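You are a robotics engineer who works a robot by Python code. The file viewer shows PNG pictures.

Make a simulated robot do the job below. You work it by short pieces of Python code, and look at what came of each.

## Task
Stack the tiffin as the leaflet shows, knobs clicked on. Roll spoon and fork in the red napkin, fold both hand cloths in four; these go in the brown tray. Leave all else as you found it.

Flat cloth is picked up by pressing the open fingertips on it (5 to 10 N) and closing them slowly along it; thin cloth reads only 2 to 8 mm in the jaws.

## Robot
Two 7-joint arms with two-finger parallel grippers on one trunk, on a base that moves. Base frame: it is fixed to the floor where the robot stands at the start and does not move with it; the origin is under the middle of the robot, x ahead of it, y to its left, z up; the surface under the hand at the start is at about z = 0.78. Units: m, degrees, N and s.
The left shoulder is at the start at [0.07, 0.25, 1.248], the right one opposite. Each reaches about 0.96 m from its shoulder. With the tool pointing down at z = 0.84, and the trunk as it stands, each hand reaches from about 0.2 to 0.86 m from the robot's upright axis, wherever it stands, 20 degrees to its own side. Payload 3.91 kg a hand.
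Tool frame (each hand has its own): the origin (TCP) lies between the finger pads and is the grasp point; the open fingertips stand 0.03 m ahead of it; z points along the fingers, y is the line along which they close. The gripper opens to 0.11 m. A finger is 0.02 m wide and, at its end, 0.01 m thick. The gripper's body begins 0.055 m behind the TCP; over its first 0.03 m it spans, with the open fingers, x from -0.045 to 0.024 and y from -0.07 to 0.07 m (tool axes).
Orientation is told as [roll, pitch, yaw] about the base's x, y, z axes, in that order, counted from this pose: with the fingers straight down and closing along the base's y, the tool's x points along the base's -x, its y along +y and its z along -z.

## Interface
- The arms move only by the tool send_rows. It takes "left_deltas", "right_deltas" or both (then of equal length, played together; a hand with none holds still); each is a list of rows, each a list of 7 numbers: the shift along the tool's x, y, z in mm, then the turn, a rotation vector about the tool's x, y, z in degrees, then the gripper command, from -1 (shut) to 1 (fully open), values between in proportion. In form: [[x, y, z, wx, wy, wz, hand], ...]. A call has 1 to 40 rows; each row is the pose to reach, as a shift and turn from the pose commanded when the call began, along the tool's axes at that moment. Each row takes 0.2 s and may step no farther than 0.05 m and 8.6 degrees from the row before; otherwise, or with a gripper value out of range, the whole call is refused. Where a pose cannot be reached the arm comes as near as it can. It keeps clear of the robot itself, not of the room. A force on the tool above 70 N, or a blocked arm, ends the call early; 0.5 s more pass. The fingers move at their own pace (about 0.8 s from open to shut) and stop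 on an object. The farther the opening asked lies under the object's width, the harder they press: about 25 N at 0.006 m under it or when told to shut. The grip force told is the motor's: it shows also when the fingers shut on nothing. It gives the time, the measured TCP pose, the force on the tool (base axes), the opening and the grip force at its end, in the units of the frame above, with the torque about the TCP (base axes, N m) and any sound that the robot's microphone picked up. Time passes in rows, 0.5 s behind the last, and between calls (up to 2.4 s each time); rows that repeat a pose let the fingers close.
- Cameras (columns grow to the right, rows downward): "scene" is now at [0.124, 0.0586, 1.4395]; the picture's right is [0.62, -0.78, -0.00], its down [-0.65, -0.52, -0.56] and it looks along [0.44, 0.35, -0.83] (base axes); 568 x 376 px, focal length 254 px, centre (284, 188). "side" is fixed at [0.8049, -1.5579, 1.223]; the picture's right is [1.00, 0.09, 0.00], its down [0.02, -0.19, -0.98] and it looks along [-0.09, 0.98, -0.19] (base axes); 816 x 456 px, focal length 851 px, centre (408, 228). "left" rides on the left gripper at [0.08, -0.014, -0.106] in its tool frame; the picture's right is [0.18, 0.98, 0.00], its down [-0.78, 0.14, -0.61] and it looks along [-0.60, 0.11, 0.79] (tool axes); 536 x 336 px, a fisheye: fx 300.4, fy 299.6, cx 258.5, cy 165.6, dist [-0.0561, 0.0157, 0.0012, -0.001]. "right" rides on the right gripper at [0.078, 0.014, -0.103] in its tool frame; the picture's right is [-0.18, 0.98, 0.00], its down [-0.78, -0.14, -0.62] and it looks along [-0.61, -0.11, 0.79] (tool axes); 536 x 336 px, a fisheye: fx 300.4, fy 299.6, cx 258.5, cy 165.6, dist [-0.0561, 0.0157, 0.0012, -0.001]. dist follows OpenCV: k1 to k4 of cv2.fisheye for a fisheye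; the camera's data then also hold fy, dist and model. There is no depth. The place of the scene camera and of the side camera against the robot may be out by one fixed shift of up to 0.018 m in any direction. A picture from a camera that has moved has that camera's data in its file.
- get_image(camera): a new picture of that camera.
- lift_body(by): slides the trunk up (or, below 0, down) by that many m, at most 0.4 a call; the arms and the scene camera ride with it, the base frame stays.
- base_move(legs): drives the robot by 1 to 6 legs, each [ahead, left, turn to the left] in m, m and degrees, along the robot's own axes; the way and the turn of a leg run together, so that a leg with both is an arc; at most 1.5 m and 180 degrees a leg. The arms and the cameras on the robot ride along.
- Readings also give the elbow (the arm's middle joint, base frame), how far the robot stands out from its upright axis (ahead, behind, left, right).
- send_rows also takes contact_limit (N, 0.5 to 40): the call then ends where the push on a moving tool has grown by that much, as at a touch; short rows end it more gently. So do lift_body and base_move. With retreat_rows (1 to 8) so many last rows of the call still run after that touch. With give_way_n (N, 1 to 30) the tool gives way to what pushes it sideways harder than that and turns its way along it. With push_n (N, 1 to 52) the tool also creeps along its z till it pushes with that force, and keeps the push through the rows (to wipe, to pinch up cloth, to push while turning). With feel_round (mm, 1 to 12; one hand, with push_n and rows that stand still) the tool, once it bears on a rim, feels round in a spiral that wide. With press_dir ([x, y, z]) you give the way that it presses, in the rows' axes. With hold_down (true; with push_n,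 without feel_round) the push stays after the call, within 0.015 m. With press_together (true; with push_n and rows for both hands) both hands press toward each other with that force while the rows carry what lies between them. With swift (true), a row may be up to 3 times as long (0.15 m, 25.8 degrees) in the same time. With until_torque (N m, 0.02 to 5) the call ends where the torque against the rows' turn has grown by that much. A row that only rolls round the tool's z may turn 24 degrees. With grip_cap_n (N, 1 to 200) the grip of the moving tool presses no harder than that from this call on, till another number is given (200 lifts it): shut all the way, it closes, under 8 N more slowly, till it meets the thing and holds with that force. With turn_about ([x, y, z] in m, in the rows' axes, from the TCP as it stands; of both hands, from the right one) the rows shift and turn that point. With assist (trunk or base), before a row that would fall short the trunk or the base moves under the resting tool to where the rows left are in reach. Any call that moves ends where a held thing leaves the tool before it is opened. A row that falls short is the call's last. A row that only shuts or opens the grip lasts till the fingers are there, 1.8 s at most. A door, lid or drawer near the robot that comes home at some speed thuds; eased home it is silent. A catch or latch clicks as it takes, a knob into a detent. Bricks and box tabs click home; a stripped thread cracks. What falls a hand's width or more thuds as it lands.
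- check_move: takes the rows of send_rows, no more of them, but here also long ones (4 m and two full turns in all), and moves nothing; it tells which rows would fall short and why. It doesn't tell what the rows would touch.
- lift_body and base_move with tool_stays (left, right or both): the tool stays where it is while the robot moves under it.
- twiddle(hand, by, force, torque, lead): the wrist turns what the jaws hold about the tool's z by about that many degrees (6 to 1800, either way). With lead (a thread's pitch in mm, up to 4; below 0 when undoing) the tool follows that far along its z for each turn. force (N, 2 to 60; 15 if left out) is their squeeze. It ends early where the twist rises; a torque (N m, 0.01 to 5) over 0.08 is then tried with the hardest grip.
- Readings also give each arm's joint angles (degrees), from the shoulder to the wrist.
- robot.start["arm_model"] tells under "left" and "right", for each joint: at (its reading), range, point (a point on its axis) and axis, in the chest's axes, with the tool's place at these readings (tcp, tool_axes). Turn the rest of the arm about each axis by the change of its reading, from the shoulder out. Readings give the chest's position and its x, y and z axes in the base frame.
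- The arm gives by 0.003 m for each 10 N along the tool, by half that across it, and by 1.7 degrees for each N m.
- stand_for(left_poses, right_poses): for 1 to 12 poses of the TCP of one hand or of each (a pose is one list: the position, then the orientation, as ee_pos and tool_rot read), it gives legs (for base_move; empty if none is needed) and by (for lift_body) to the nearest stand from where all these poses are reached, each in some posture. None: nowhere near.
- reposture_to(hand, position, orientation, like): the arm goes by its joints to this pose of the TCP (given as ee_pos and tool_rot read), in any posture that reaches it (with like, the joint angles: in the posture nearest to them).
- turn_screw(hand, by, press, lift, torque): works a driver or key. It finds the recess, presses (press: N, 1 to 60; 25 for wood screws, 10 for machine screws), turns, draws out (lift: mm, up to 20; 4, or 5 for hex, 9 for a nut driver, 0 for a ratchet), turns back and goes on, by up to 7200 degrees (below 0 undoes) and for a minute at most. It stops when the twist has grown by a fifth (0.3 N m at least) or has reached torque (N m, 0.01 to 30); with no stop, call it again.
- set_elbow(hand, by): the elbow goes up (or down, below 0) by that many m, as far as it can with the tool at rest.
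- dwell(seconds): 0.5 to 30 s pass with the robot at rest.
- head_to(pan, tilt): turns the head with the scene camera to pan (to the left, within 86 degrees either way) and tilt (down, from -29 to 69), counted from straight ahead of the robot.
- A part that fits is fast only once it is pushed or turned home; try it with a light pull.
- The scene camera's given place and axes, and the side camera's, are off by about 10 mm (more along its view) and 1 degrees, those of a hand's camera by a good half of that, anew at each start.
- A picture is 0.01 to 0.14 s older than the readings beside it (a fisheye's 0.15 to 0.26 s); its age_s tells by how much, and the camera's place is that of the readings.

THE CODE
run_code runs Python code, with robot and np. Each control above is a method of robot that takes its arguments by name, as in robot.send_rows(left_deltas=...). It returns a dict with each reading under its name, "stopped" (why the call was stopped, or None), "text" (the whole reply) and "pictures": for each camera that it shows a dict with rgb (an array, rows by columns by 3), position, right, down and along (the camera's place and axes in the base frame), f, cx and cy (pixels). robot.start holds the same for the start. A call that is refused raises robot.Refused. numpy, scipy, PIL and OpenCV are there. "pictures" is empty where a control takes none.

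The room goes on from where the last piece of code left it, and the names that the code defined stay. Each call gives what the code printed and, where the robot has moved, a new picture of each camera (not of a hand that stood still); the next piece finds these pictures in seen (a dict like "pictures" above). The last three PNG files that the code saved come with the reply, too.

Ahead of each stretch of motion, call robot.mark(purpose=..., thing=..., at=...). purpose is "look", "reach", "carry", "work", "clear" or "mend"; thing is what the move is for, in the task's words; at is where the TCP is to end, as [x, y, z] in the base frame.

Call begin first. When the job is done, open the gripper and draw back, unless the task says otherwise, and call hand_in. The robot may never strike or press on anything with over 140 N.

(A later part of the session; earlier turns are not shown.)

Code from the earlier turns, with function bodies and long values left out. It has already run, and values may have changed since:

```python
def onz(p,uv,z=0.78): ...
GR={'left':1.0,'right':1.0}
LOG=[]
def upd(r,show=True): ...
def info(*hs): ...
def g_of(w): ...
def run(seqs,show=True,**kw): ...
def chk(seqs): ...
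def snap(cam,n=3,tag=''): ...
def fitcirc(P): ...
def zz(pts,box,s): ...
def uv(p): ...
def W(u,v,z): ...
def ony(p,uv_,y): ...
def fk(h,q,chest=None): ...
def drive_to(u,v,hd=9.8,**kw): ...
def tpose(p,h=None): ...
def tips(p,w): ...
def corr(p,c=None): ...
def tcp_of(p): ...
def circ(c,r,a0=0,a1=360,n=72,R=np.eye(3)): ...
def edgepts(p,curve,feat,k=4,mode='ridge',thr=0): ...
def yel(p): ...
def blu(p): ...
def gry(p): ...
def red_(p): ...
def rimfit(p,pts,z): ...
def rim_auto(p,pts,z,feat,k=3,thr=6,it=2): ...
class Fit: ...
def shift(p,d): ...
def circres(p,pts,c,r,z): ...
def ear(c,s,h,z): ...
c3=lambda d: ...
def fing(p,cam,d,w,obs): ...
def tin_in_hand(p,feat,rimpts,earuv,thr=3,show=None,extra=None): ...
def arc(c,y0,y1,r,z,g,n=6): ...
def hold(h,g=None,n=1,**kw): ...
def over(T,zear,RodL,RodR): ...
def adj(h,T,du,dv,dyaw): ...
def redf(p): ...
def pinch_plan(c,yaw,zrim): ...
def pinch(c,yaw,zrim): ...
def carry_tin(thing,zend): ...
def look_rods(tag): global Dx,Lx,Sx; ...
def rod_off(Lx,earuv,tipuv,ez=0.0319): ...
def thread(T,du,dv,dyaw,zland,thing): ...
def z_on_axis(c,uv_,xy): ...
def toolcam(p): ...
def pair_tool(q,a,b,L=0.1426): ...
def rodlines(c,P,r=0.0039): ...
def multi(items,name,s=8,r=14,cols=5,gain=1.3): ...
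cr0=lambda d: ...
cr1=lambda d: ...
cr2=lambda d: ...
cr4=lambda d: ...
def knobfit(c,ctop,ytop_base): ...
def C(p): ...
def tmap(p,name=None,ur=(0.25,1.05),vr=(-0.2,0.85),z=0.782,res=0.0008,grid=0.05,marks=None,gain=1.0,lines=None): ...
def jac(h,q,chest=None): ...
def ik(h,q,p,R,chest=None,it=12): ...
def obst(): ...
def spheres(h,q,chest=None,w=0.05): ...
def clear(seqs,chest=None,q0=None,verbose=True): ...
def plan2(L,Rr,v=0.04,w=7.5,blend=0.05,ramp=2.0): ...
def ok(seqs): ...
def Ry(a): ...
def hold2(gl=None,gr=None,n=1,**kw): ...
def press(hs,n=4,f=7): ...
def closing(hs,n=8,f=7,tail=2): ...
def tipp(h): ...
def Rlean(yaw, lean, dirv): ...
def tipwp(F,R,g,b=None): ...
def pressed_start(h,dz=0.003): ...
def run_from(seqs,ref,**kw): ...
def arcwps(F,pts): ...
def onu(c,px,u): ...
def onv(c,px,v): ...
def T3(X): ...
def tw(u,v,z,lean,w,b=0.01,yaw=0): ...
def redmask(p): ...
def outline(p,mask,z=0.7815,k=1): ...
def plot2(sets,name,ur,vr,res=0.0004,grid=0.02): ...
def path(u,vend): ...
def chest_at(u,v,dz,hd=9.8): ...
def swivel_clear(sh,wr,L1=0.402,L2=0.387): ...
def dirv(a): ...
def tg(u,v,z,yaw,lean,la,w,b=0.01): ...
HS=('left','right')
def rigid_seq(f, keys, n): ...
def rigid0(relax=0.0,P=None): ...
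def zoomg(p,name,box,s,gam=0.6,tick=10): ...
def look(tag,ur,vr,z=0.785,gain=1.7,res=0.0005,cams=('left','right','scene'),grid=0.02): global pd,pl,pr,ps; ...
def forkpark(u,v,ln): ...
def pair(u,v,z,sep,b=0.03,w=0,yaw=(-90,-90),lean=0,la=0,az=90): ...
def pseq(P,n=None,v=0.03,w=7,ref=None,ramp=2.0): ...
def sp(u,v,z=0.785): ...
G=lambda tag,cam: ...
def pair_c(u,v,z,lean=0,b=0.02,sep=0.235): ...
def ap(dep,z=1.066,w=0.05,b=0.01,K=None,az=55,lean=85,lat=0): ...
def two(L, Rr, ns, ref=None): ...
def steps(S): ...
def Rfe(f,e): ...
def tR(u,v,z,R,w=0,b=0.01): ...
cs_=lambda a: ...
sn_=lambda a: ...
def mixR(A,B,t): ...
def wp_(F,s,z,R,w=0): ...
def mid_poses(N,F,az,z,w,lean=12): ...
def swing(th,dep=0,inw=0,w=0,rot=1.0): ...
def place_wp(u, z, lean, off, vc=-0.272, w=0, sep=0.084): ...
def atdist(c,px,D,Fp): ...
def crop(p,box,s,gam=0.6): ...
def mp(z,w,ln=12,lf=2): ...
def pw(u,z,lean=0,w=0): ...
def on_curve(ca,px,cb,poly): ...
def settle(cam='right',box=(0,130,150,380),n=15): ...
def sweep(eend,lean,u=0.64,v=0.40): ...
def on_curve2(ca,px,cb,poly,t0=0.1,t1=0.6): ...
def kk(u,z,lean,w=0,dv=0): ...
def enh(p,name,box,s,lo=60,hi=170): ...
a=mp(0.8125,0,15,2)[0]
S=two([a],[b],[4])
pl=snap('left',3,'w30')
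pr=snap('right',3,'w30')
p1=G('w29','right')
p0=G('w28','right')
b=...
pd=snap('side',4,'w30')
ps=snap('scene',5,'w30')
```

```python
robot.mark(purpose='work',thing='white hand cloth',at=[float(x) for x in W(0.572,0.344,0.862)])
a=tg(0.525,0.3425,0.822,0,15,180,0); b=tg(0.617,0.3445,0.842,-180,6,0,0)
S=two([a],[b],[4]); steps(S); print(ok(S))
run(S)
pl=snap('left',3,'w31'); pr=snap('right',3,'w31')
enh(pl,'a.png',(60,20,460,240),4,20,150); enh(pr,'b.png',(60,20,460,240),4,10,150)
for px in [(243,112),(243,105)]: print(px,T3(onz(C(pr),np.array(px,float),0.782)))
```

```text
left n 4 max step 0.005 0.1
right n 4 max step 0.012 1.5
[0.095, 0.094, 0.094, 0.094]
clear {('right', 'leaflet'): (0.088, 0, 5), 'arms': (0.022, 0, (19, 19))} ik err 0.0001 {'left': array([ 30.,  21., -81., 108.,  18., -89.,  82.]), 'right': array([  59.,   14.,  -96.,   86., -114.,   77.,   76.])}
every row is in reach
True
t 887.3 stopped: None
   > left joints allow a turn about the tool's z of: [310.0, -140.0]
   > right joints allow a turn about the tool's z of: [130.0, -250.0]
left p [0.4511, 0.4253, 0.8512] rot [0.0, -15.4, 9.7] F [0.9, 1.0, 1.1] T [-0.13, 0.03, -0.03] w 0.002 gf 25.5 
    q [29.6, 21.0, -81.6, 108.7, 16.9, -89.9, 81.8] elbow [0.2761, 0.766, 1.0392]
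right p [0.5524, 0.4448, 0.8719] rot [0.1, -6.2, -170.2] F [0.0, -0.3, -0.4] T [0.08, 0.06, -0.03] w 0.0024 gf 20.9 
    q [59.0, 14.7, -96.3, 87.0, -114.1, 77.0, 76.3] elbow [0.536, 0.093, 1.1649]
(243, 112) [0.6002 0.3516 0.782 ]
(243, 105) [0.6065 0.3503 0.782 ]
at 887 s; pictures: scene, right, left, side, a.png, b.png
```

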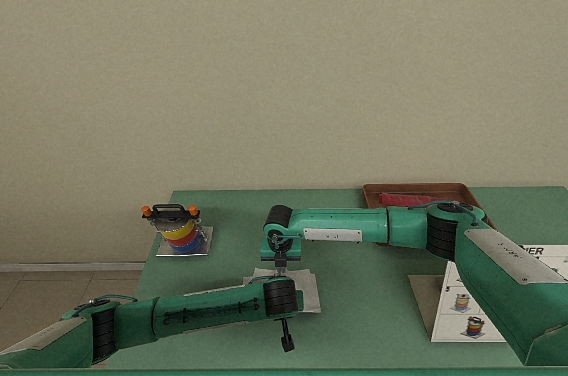

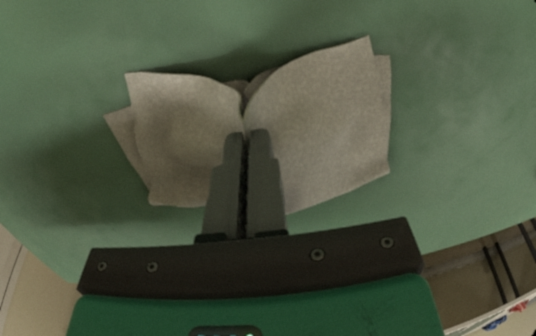

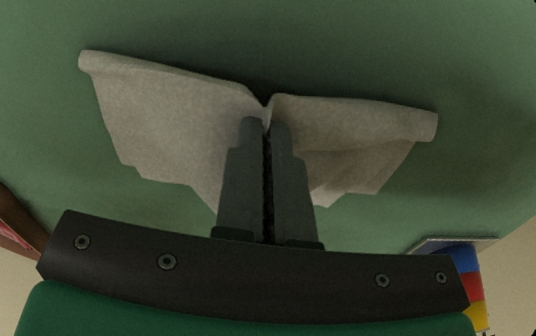

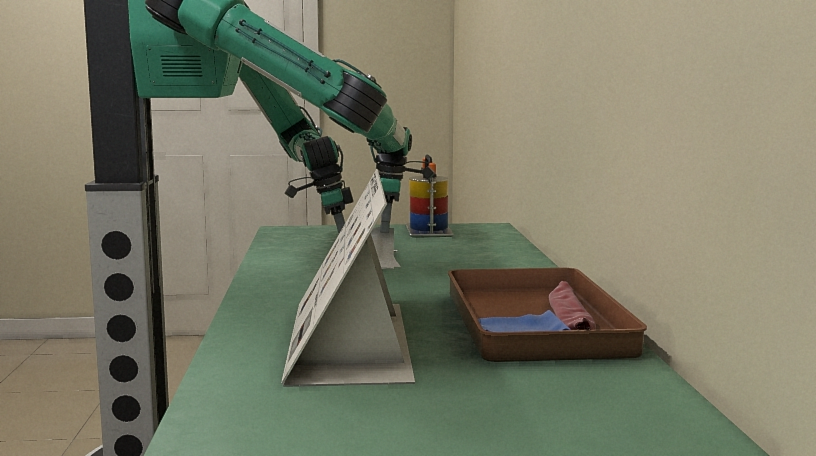

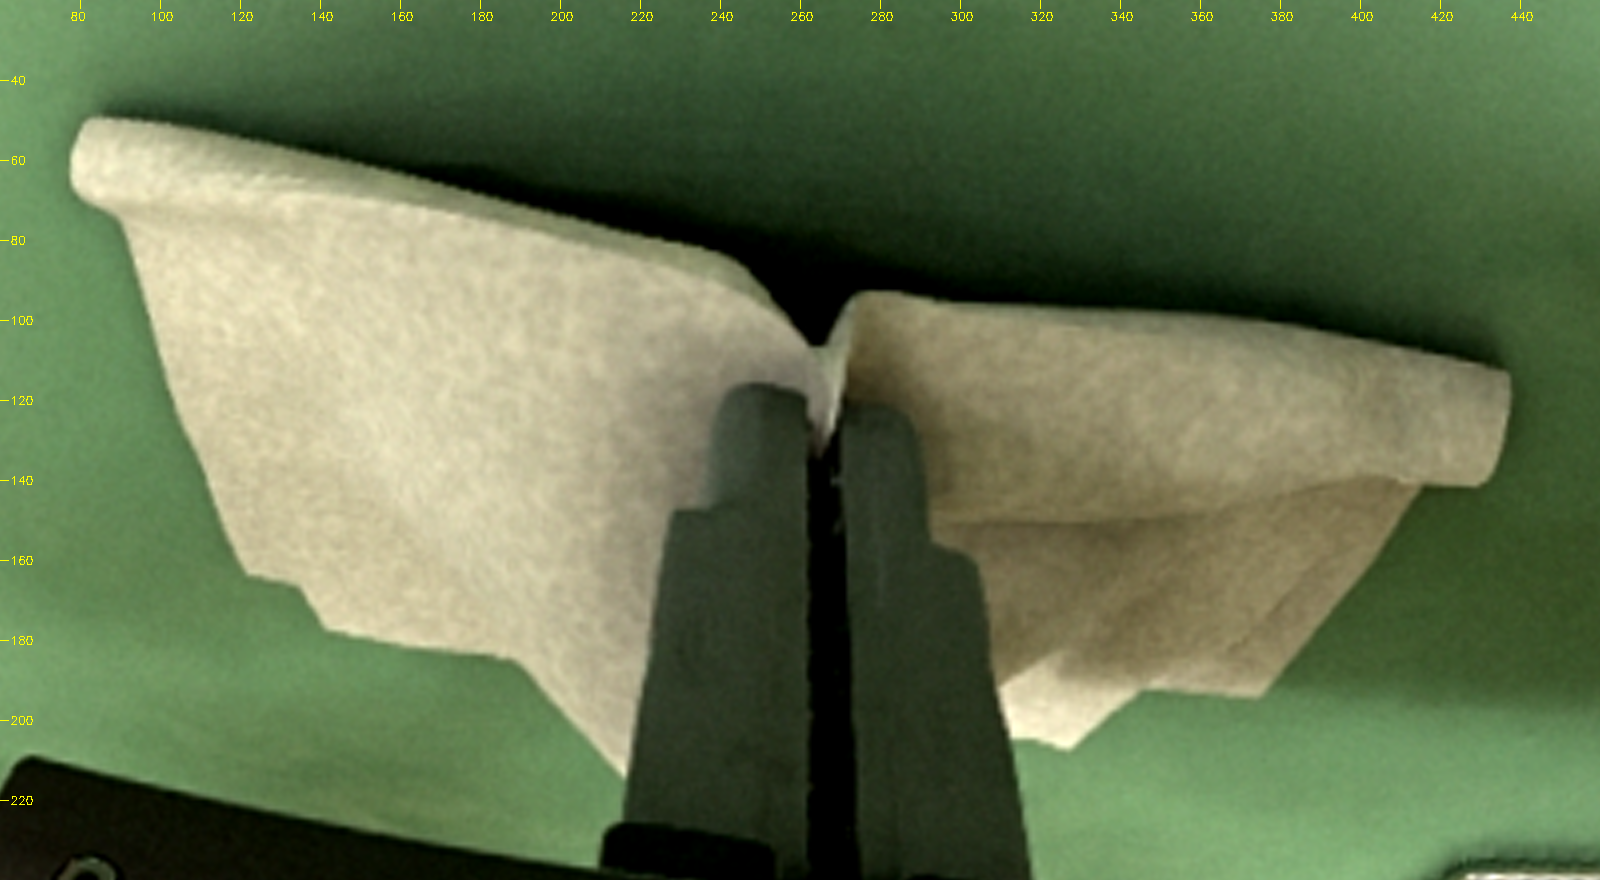

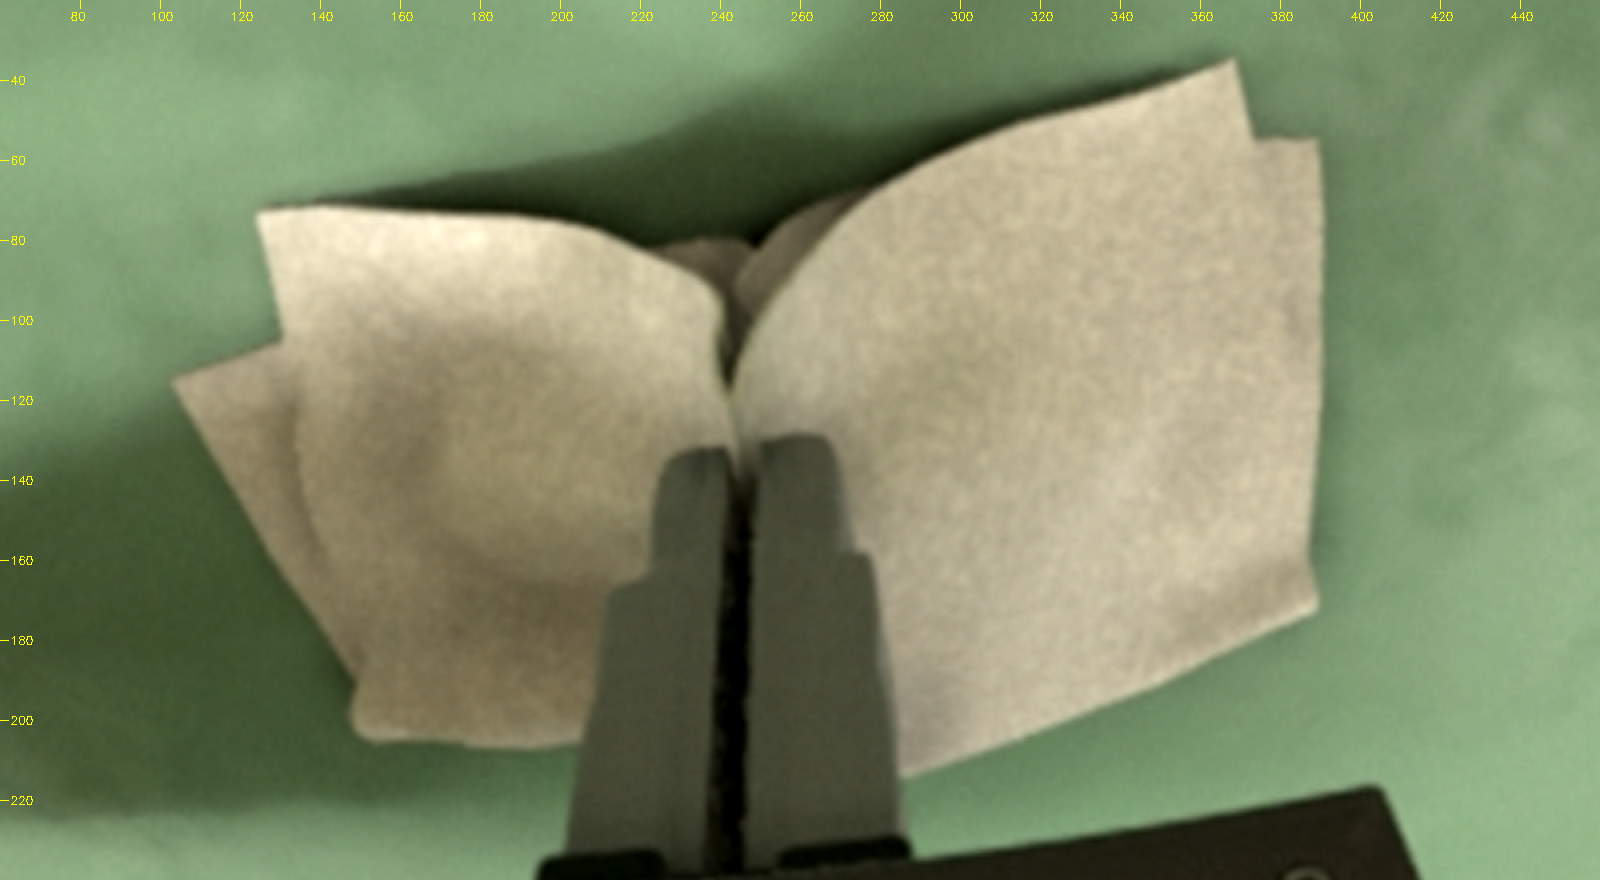

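```python
robot.mark(purpose='mend',thing='white hand cloth',at=[float(x) for x in W(0.572,0.344,0.815)])
L=[tg(0.525,0.3425,0.808,0,15,180,0),tg(0.524,0.3425,0.7865,0,15,180,0)]
R_=[tg(0.619,0.3445,0.809,-180,4,0,0),tg(0.619,0.3445,0.7835,-180,3,0,0)]
S=two(L,R_,[4,4]); steps(S); print(ok(S))
run(S)
look('w32',(0.46,0.72),(0.17,0.53),z=0.784,gain=1.3,res=0.0005,cams=('left','right'))
enh(pl,'a.png',(20,40,500,260),3,20,150); enh(pr,'b.png',(20,40,500,260),3,10,150)
```

```text
left n 8 max step 0.007 0.2
right n 8 max step 0.011 0.8
[0.094, 0.094, 0.094, 0.094, 0.094, 0.095, 0.095, 0.095]
clear {('left', 'table'): (0.079, 7), ('right', 'leaflet'): (0.085, 6, 5), ('right', 'table'): (0.08, 7), 'arms': (0.023, 4, (19, 19))} ik err 0.0002 {'left': array([ 28.,  21., -82., 104.,  16., -85.,  81.]), 'right': array([  55.,   12.,  -99.,   80., -120.,   71.,   75.])}
every row is in reach
True
t 889.4 stopped: None
   > left joints allow a turn about the tool's z of: [170.0, -140.0]
   > right joints allow a turn about the tool's z of: [120.0, -250.0]
left p [0.4501, 0.4248, 0.8178] rot [-0.1, -15.0, 9.7] F [0.4, -0.1, 6.7] T [-0.04, -0.01, -0.01] w 0.0022 gf 24.9 
    q [28.6, 20.6, -82.8, 104.0, 15.9, -85.3, 81.7] elbow [0.2699, 0.762, 1.034]
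right p [0.5534, 0.4467, 0.818] rot [0.1, -2.7, -170.2] F [-0.1, 0.9, 11.3] T [0.07, -0.03, -0.03] w 0.0024 gf 20.6 
    q [55.4, 12.8, -98.8, 81.3, -120.1, 71.4, 75.9] elbow [0.5221, 0.104, 1.1421]
at 890 s; pictures: scene, right, left, side, c.png, a.png, b.png
```

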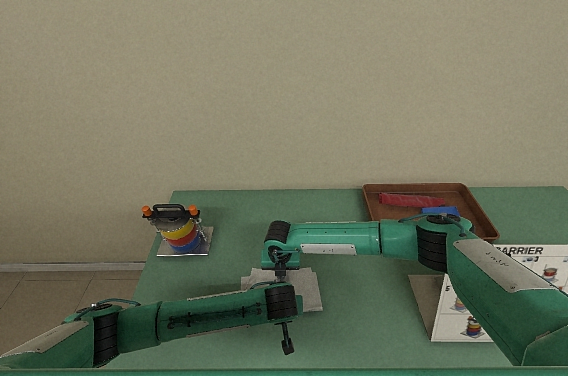

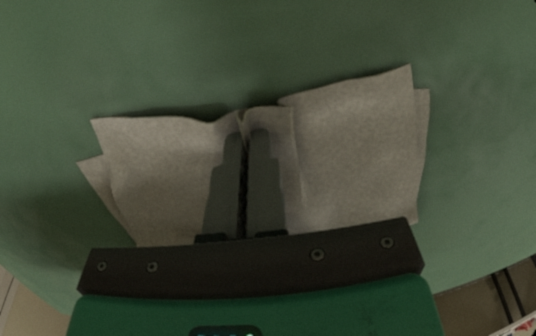

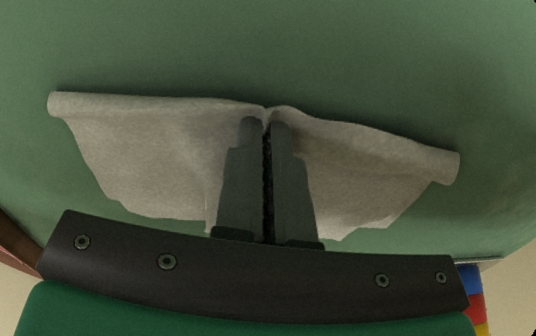

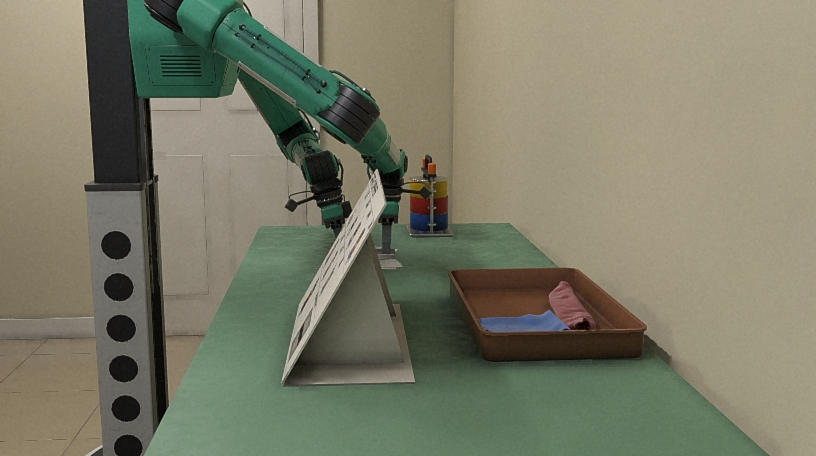

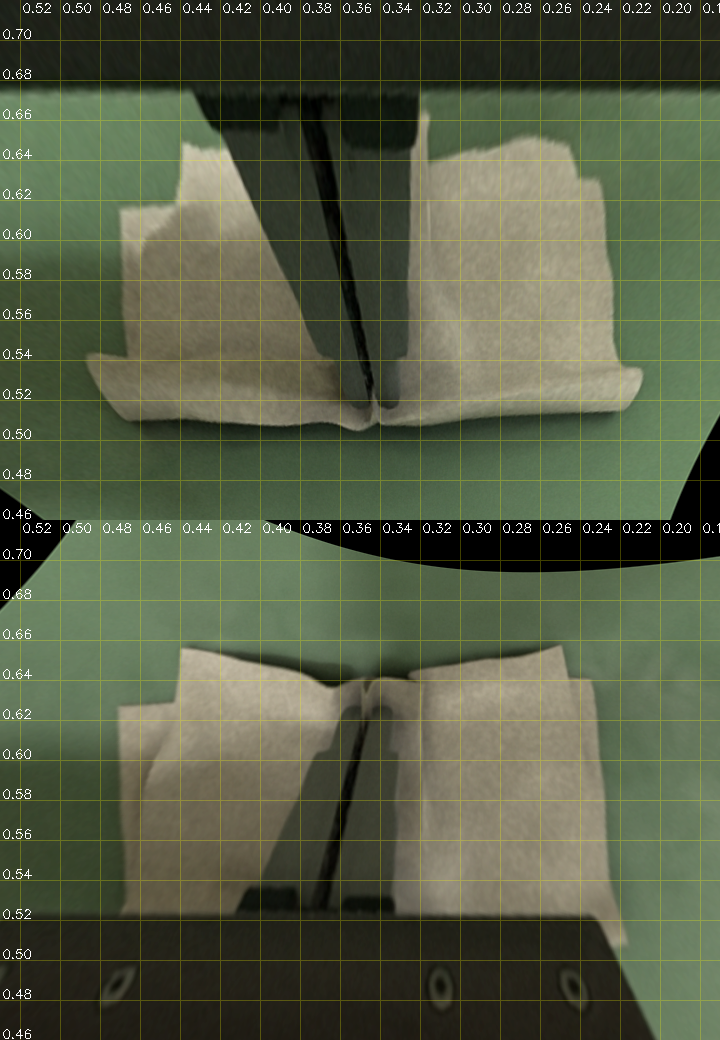

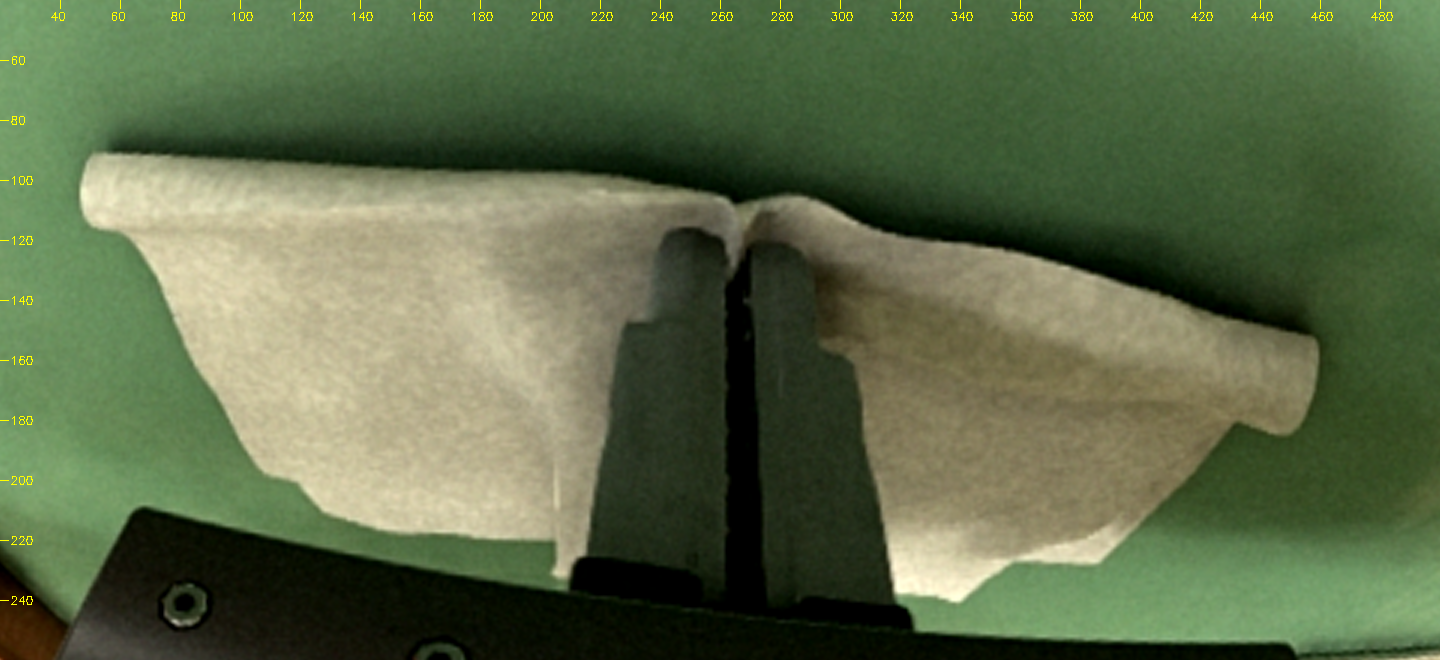

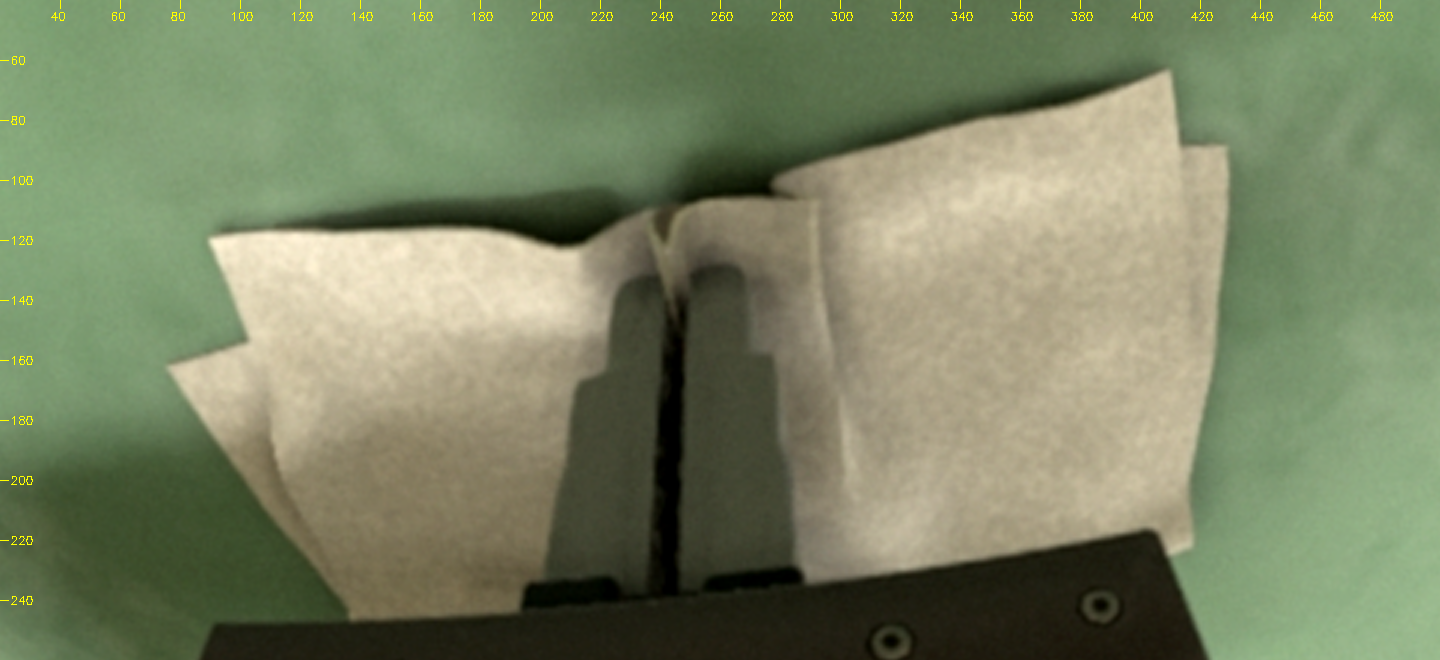

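```python
robot.mark(purpose='mend',thing='white hand cloth',at=[float(x) for x in W(0.572,0.344,0.813)])
gs=list(np.linspace(-1,1,11)[1:])+[1]
rows=[[0,0,-1.0,0,0,0,float(x)] for x in gs]
r=upd(robot.send_rows(left_deltas=rows,right_deltas=rows,push_n=2.5)); GR['left']=GR['right']=1; info()
for h in HS: print(h,T3(tipp(h)))
look('w33',(0.46,0.72),(0.17,0.53),z=0.784,gain=1.3,res=0.0005,cams=('left','right'))
enh(pl,'a.png',(10,40,510,260),3,20,150); enh(pr,'b.png',(10,40,510,260),3,10,150)
```

```text
t 930.7 stopped: None
   > left joints allow a turn about the tool's z of: [170.0, -140.0]
   > right joints allow a turn about the tool's z of: [120.0, -250.0]
left p [0.4502, 0.426, 0.816] rot [0.1, -15.0, 10.0] F [0.6, 0.5, 0.5] T [-0.07, 0.08, -0.01] w 0.11 gf 0.1 
    q [28.3, 20.6, -82.7, 103.9, 15.6, -85.5, 81.9] elbow [0.269, 0.7621, 1.0332]
right p [0.5523, 0.4453, 0.8106] rot [0.1, -2.8, -170.2] F [0.2, 0.2, 2.2] T [0.03, -0.02, -0.02] w 0.1098 gf 0.0 
    q [54.7, 12.7, -98.8, 80.7, -120.5, 70.9, 75.7] elbow [0.5199, 0.1039, 1.138]
left [0.5239 0.3432 0.787 ]
right [0.6186 0.3447 0.7806]
at 931 s; pictures: scene, right, left, side, c.png, a.png, b.png
```

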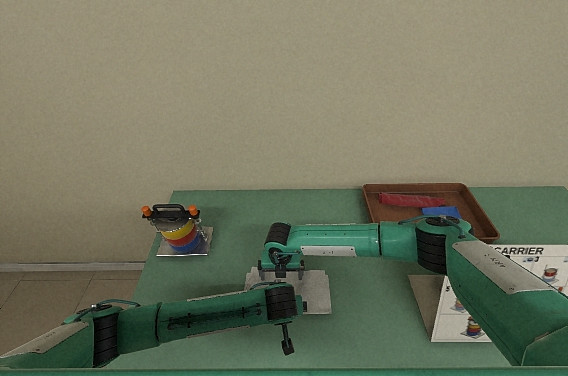

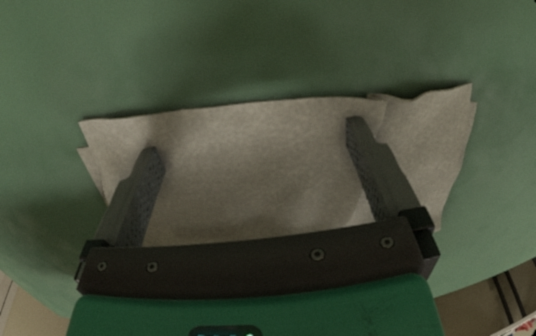

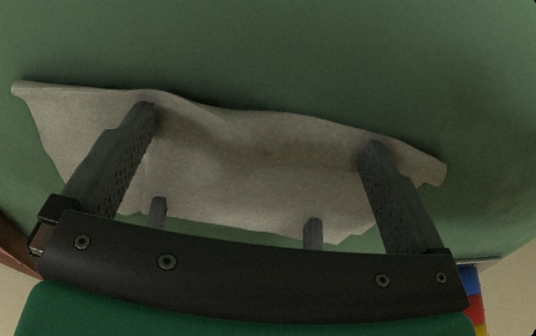

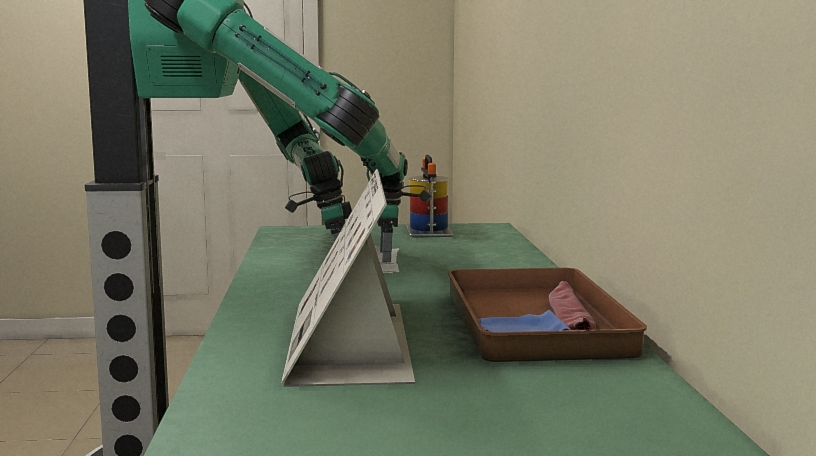

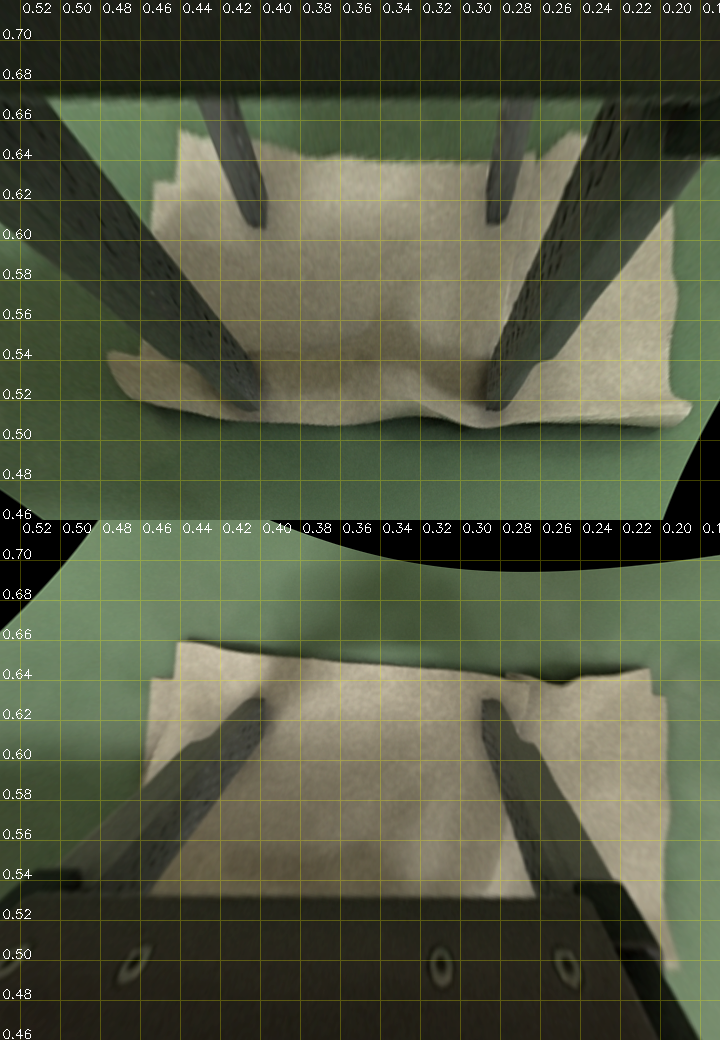

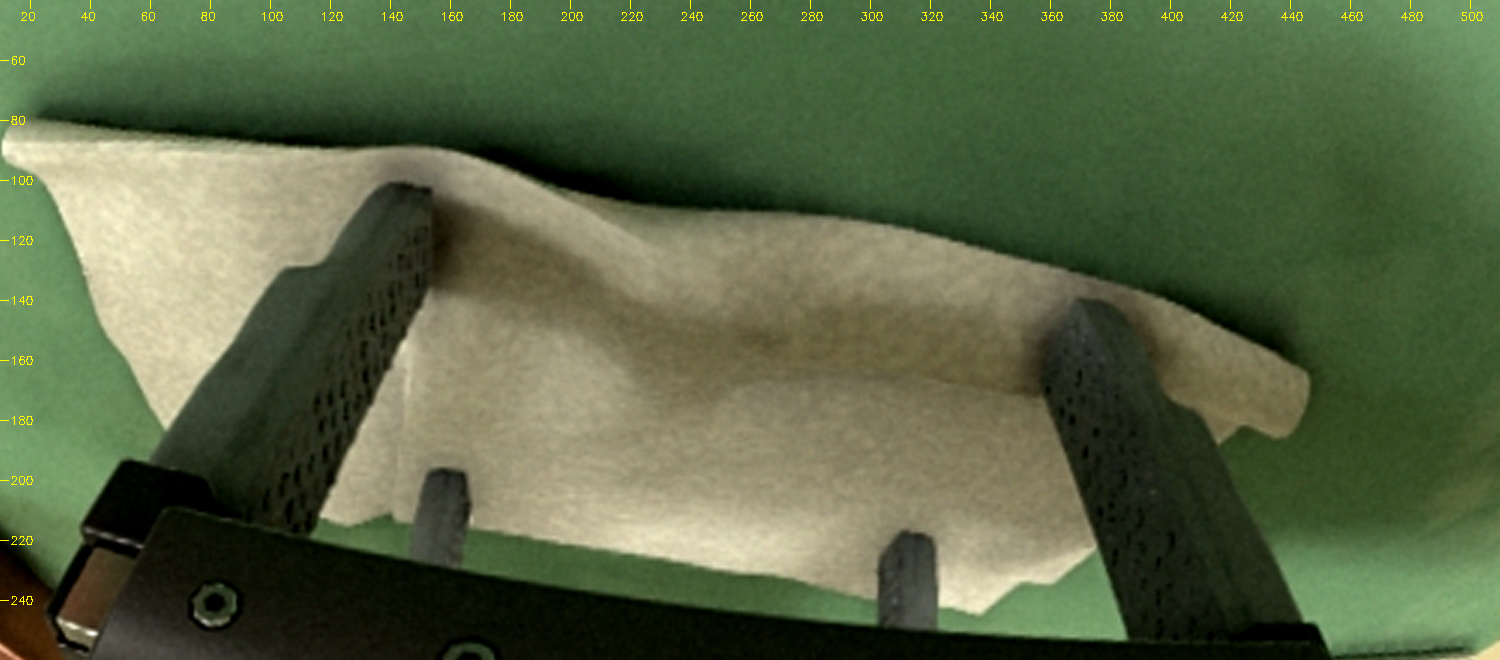

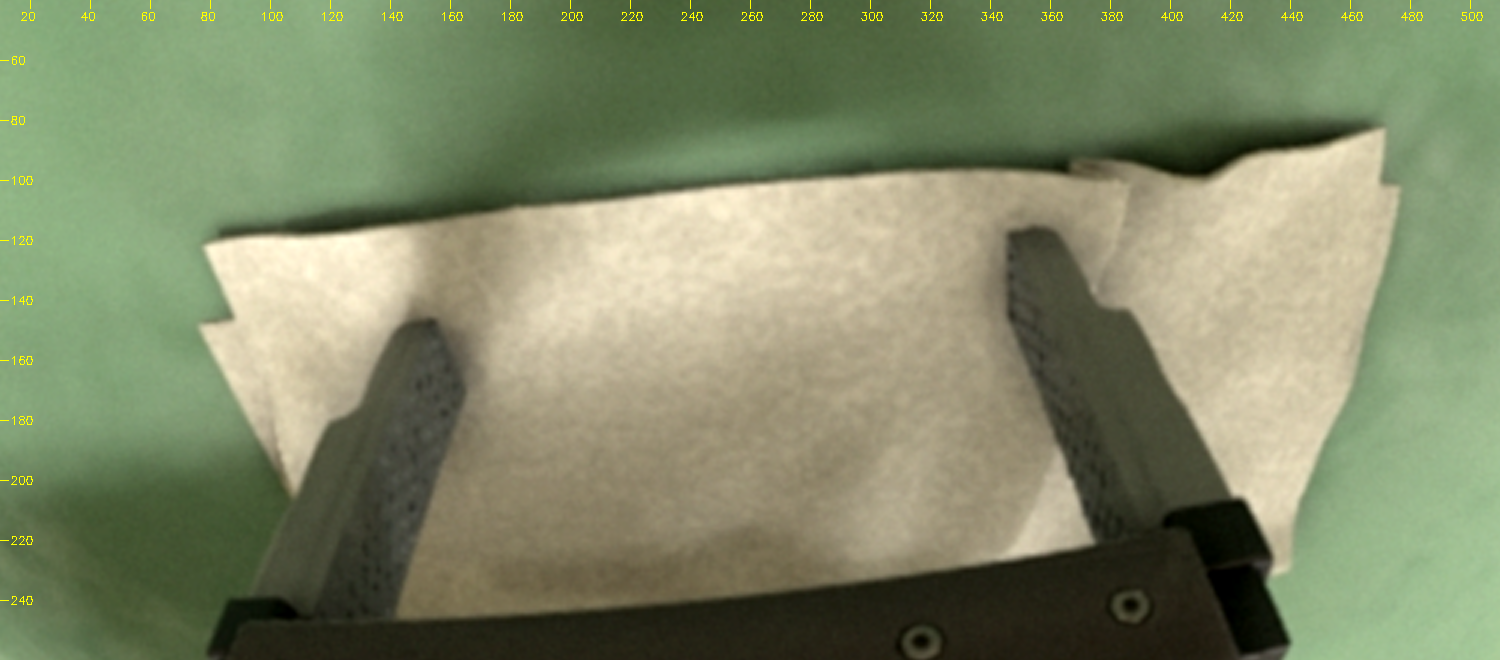

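```python
robot.mark(purpose='mend',thing='white hand cloth',at=[float(x) for x in W(0.617,0.288,0.811)])
R_=[tg(0.618,0.338,0.797,-180,3,0,0.10),tg(0.617,0.285,0.799,-180,3,0,0.068),tg(0.617,0.279,0.7803,-180,3,0,0.066)]
S=two(None,R_,[2,4,3]); steps(S); print(ok(S))
run(S)
R_=[tg(0.616,0.287,0.7803,-180,3,0,0.11)]
S=two(None,R_,[6]); run(S)
for h in HS: print(h,T3(tipp(h)))
look('w34',(0.46,0.72),(0.15,0.51),z=0.784,gain=1.3,res=0.0005,cams=('left','right'))
enh(pl,'a.png',(0,40,500,260),3,20,150); enh(pr,'b.png',(10,40,510,260),3,10,150)
```

```text
right n 9 max step 0.021 0.1
clear {('right', 'leaflet'): (0.075, 8, 5), ('right', 'table'): (0.077, 8), 'arms': (0.025, 2, (19, 19))} ik err 0.0001 {'right': array([  55.,   21.,  -99.,   86., -120.,   69.,   73.])}
every row is in reach
True
t 932.8 stopped: None
   > right joints allow a turn about the tool's z of: [130.0, -250.0]
right p [0.5625, 0.3805, 0.81] rot [0.0, -2.9, -170.2] F [0.0, -0.5, 4.0] T [0.08, 0.05, -0.01] w 0.0662 gf 0.0 
    q [54.7, 21.3, -98.8, 86.7, -121.0, 69.4, 73.4] elbow [0.518, 0.044, 1.146]
t 934.3 stopped: None
   > right joints allow a turn about the tool's z of: [130.0, -250.0]
right p [0.5598, 0.3873, 0.81] rot [-0.1, -2.9, -170.1] F [0.7, -1.0, 2.9] T [0.1, 0.03, -0.02] w 0.1096 gf 0.1 
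    q [54.6, 20.5, -98.8, 86.4, -121.1, 69.6, 73.8] elbow [0.5179, 0.0501, 1.1451]
left [0.5239 0.3427 0.7871]
right [0.616  0.2864 0.78  ]
at 934 s; pictures: scene, right, side, c.png, a.png, b.png
```

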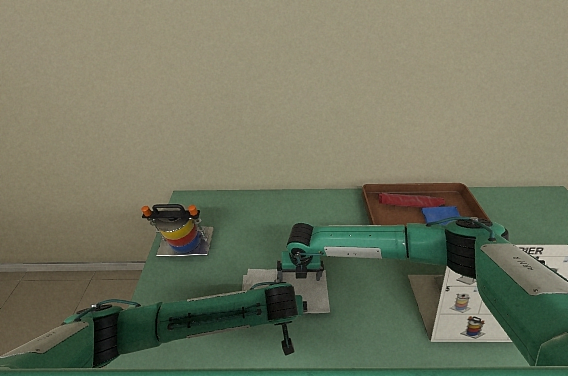

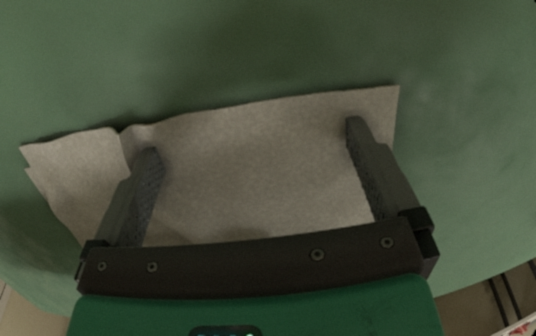

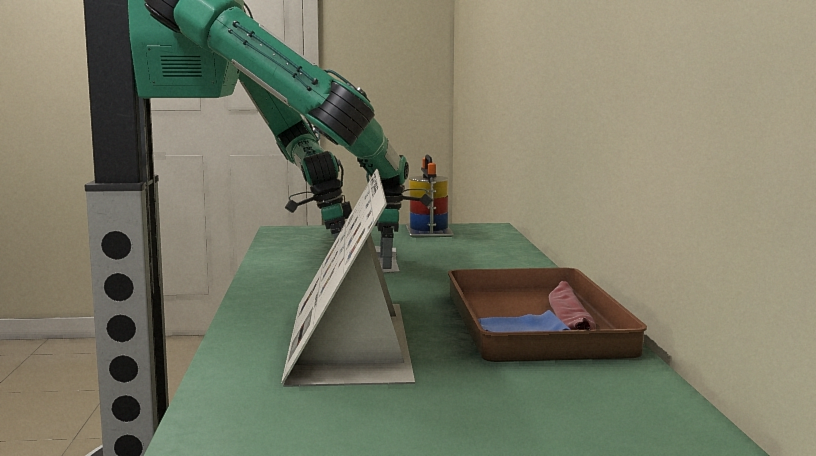

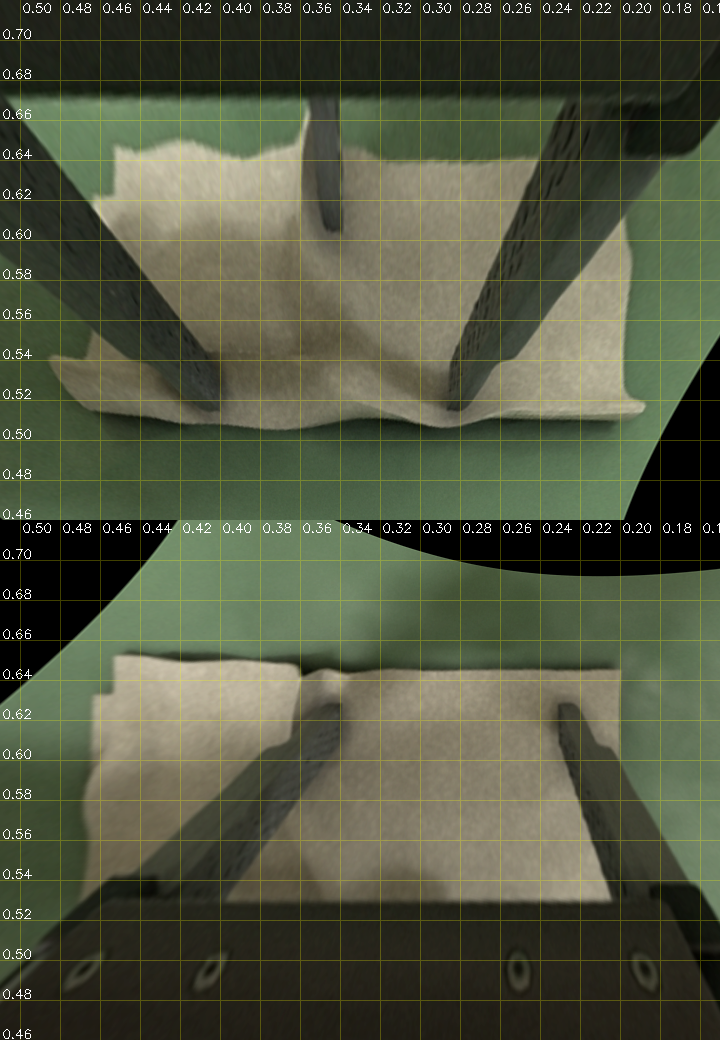

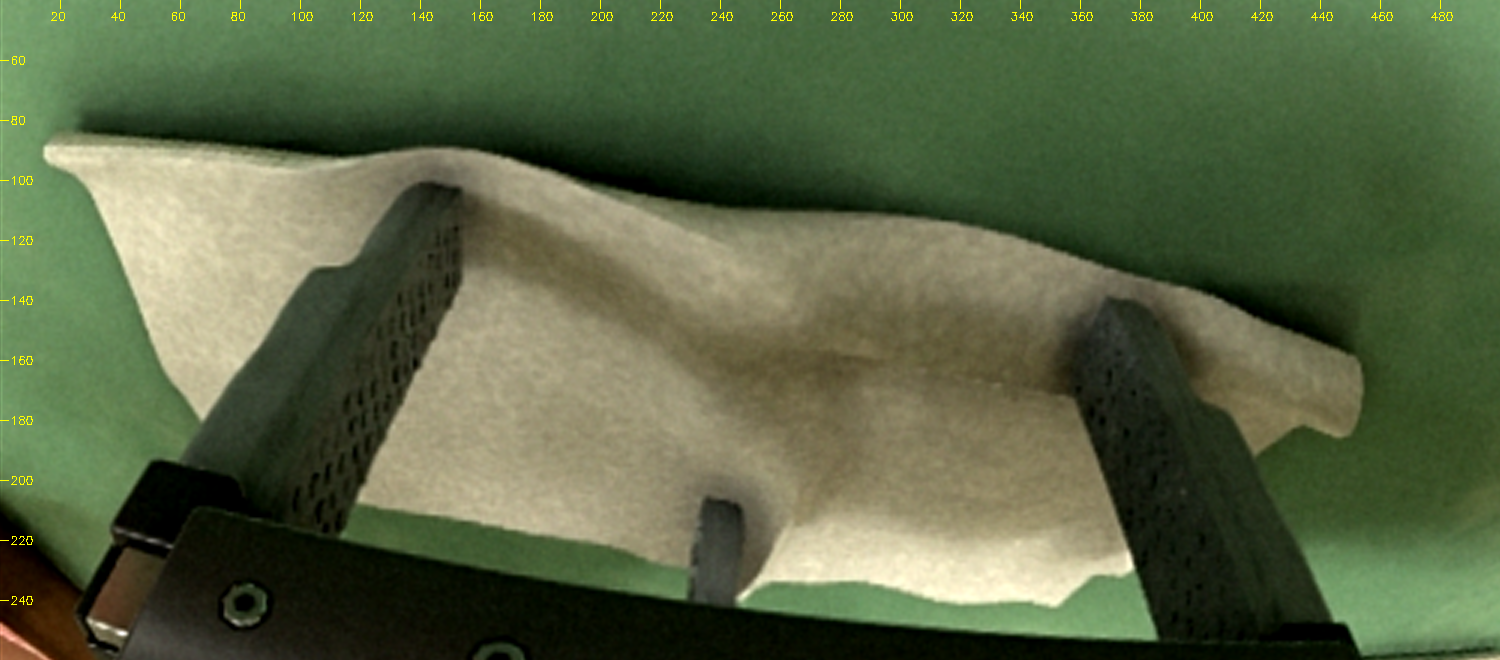

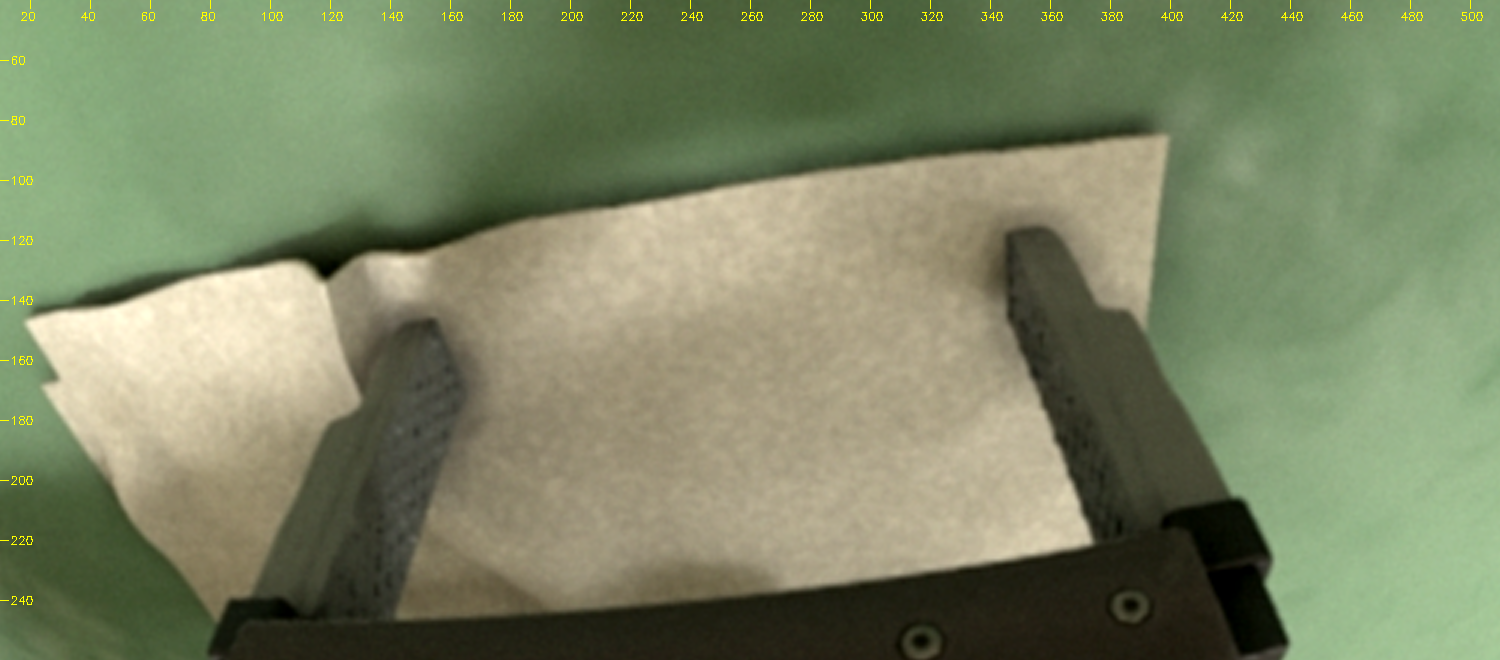

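```python
robot.mark(purpose='mend',thing='white hand cloth',at=[float(x) for x in W(0.615,0.39,0.811)])
R_=[tg(0.616,0.288,0.803,-180,4,0,0.105),tg(0.616,0.33,0.815,-180,4,0,0.095),tg(0.616,0.376,0.803,-180,4,0,0.088),tg(0.615,0.379,0.7803,-180,4,0,0.088)]
S=two(None,R_,[2,2,2,3]); steps(S); print(ok(S))
run(S)
R_=[tg(0.614,0.389,0.7803,-180,4,0,0.108)]
S=two(None,R_,[5]); run(S)
for h in HS: print(h,T3(tipp(h)))
look('w35',(0.46,0.72),(0.15,0.51),z=0.784,gain=1.3,res=0.0005,cams=('left','right'))
enh(pl,'a.png',(0,40,500,260),3,20,150); enh(pr,'b.png',(30,40,530,260),3,10,150)
```

```text
right n 9 max step 0.036 0.7
clear {('right', 'leaflet'): (0.074, 0, 5), ('right', 'table'): (0.077, 8), 'arms': (0.03, 4, (19, 19))} ik err 0.0002 {'right': array([  54.,    8.,  -98.,   76., -119.,   72.,   75.])}
every row is in reach
True
t 936.7 stopped: None
   > right joints allow a turn about the tool's z of: [120.0, -250.0]
right p [0.5435, 0.4799, 0.8101] rot [0.1, -4.2, -170.4] F [0.2, 0.0, 3.4] T [0.14, 0.04, -0.01] w 0.0866 gf 0.6 
    q [53.8, 7.9, -97.5, 76.3, -119.6, 72.4, 75.3] elbow [0.514, 0.136, 1.13]
t 938.2 stopped: None
   > right joints allow a turn about the tool's z of: [120.0, -250.0]
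right p [0.5423, 0.4865, 0.8102] rot [-0.1, -4.2, -170.4] F [0.5, -1.2, 3.2] T [0.11, 0.02, -0.02] w 0.1058 gf 0.0 
    q [53.7, 7.1, -97.4, 75.6, -119.5, 72.4, 75.3] elbow [0.5129, 0.1418, 1.1291]
left [0.5238 0.3427 0.7866]
right [0.615  0.3872 0.7803]
at 938 s; pictures: scene, right, side, c.png, a.png, b.png
```

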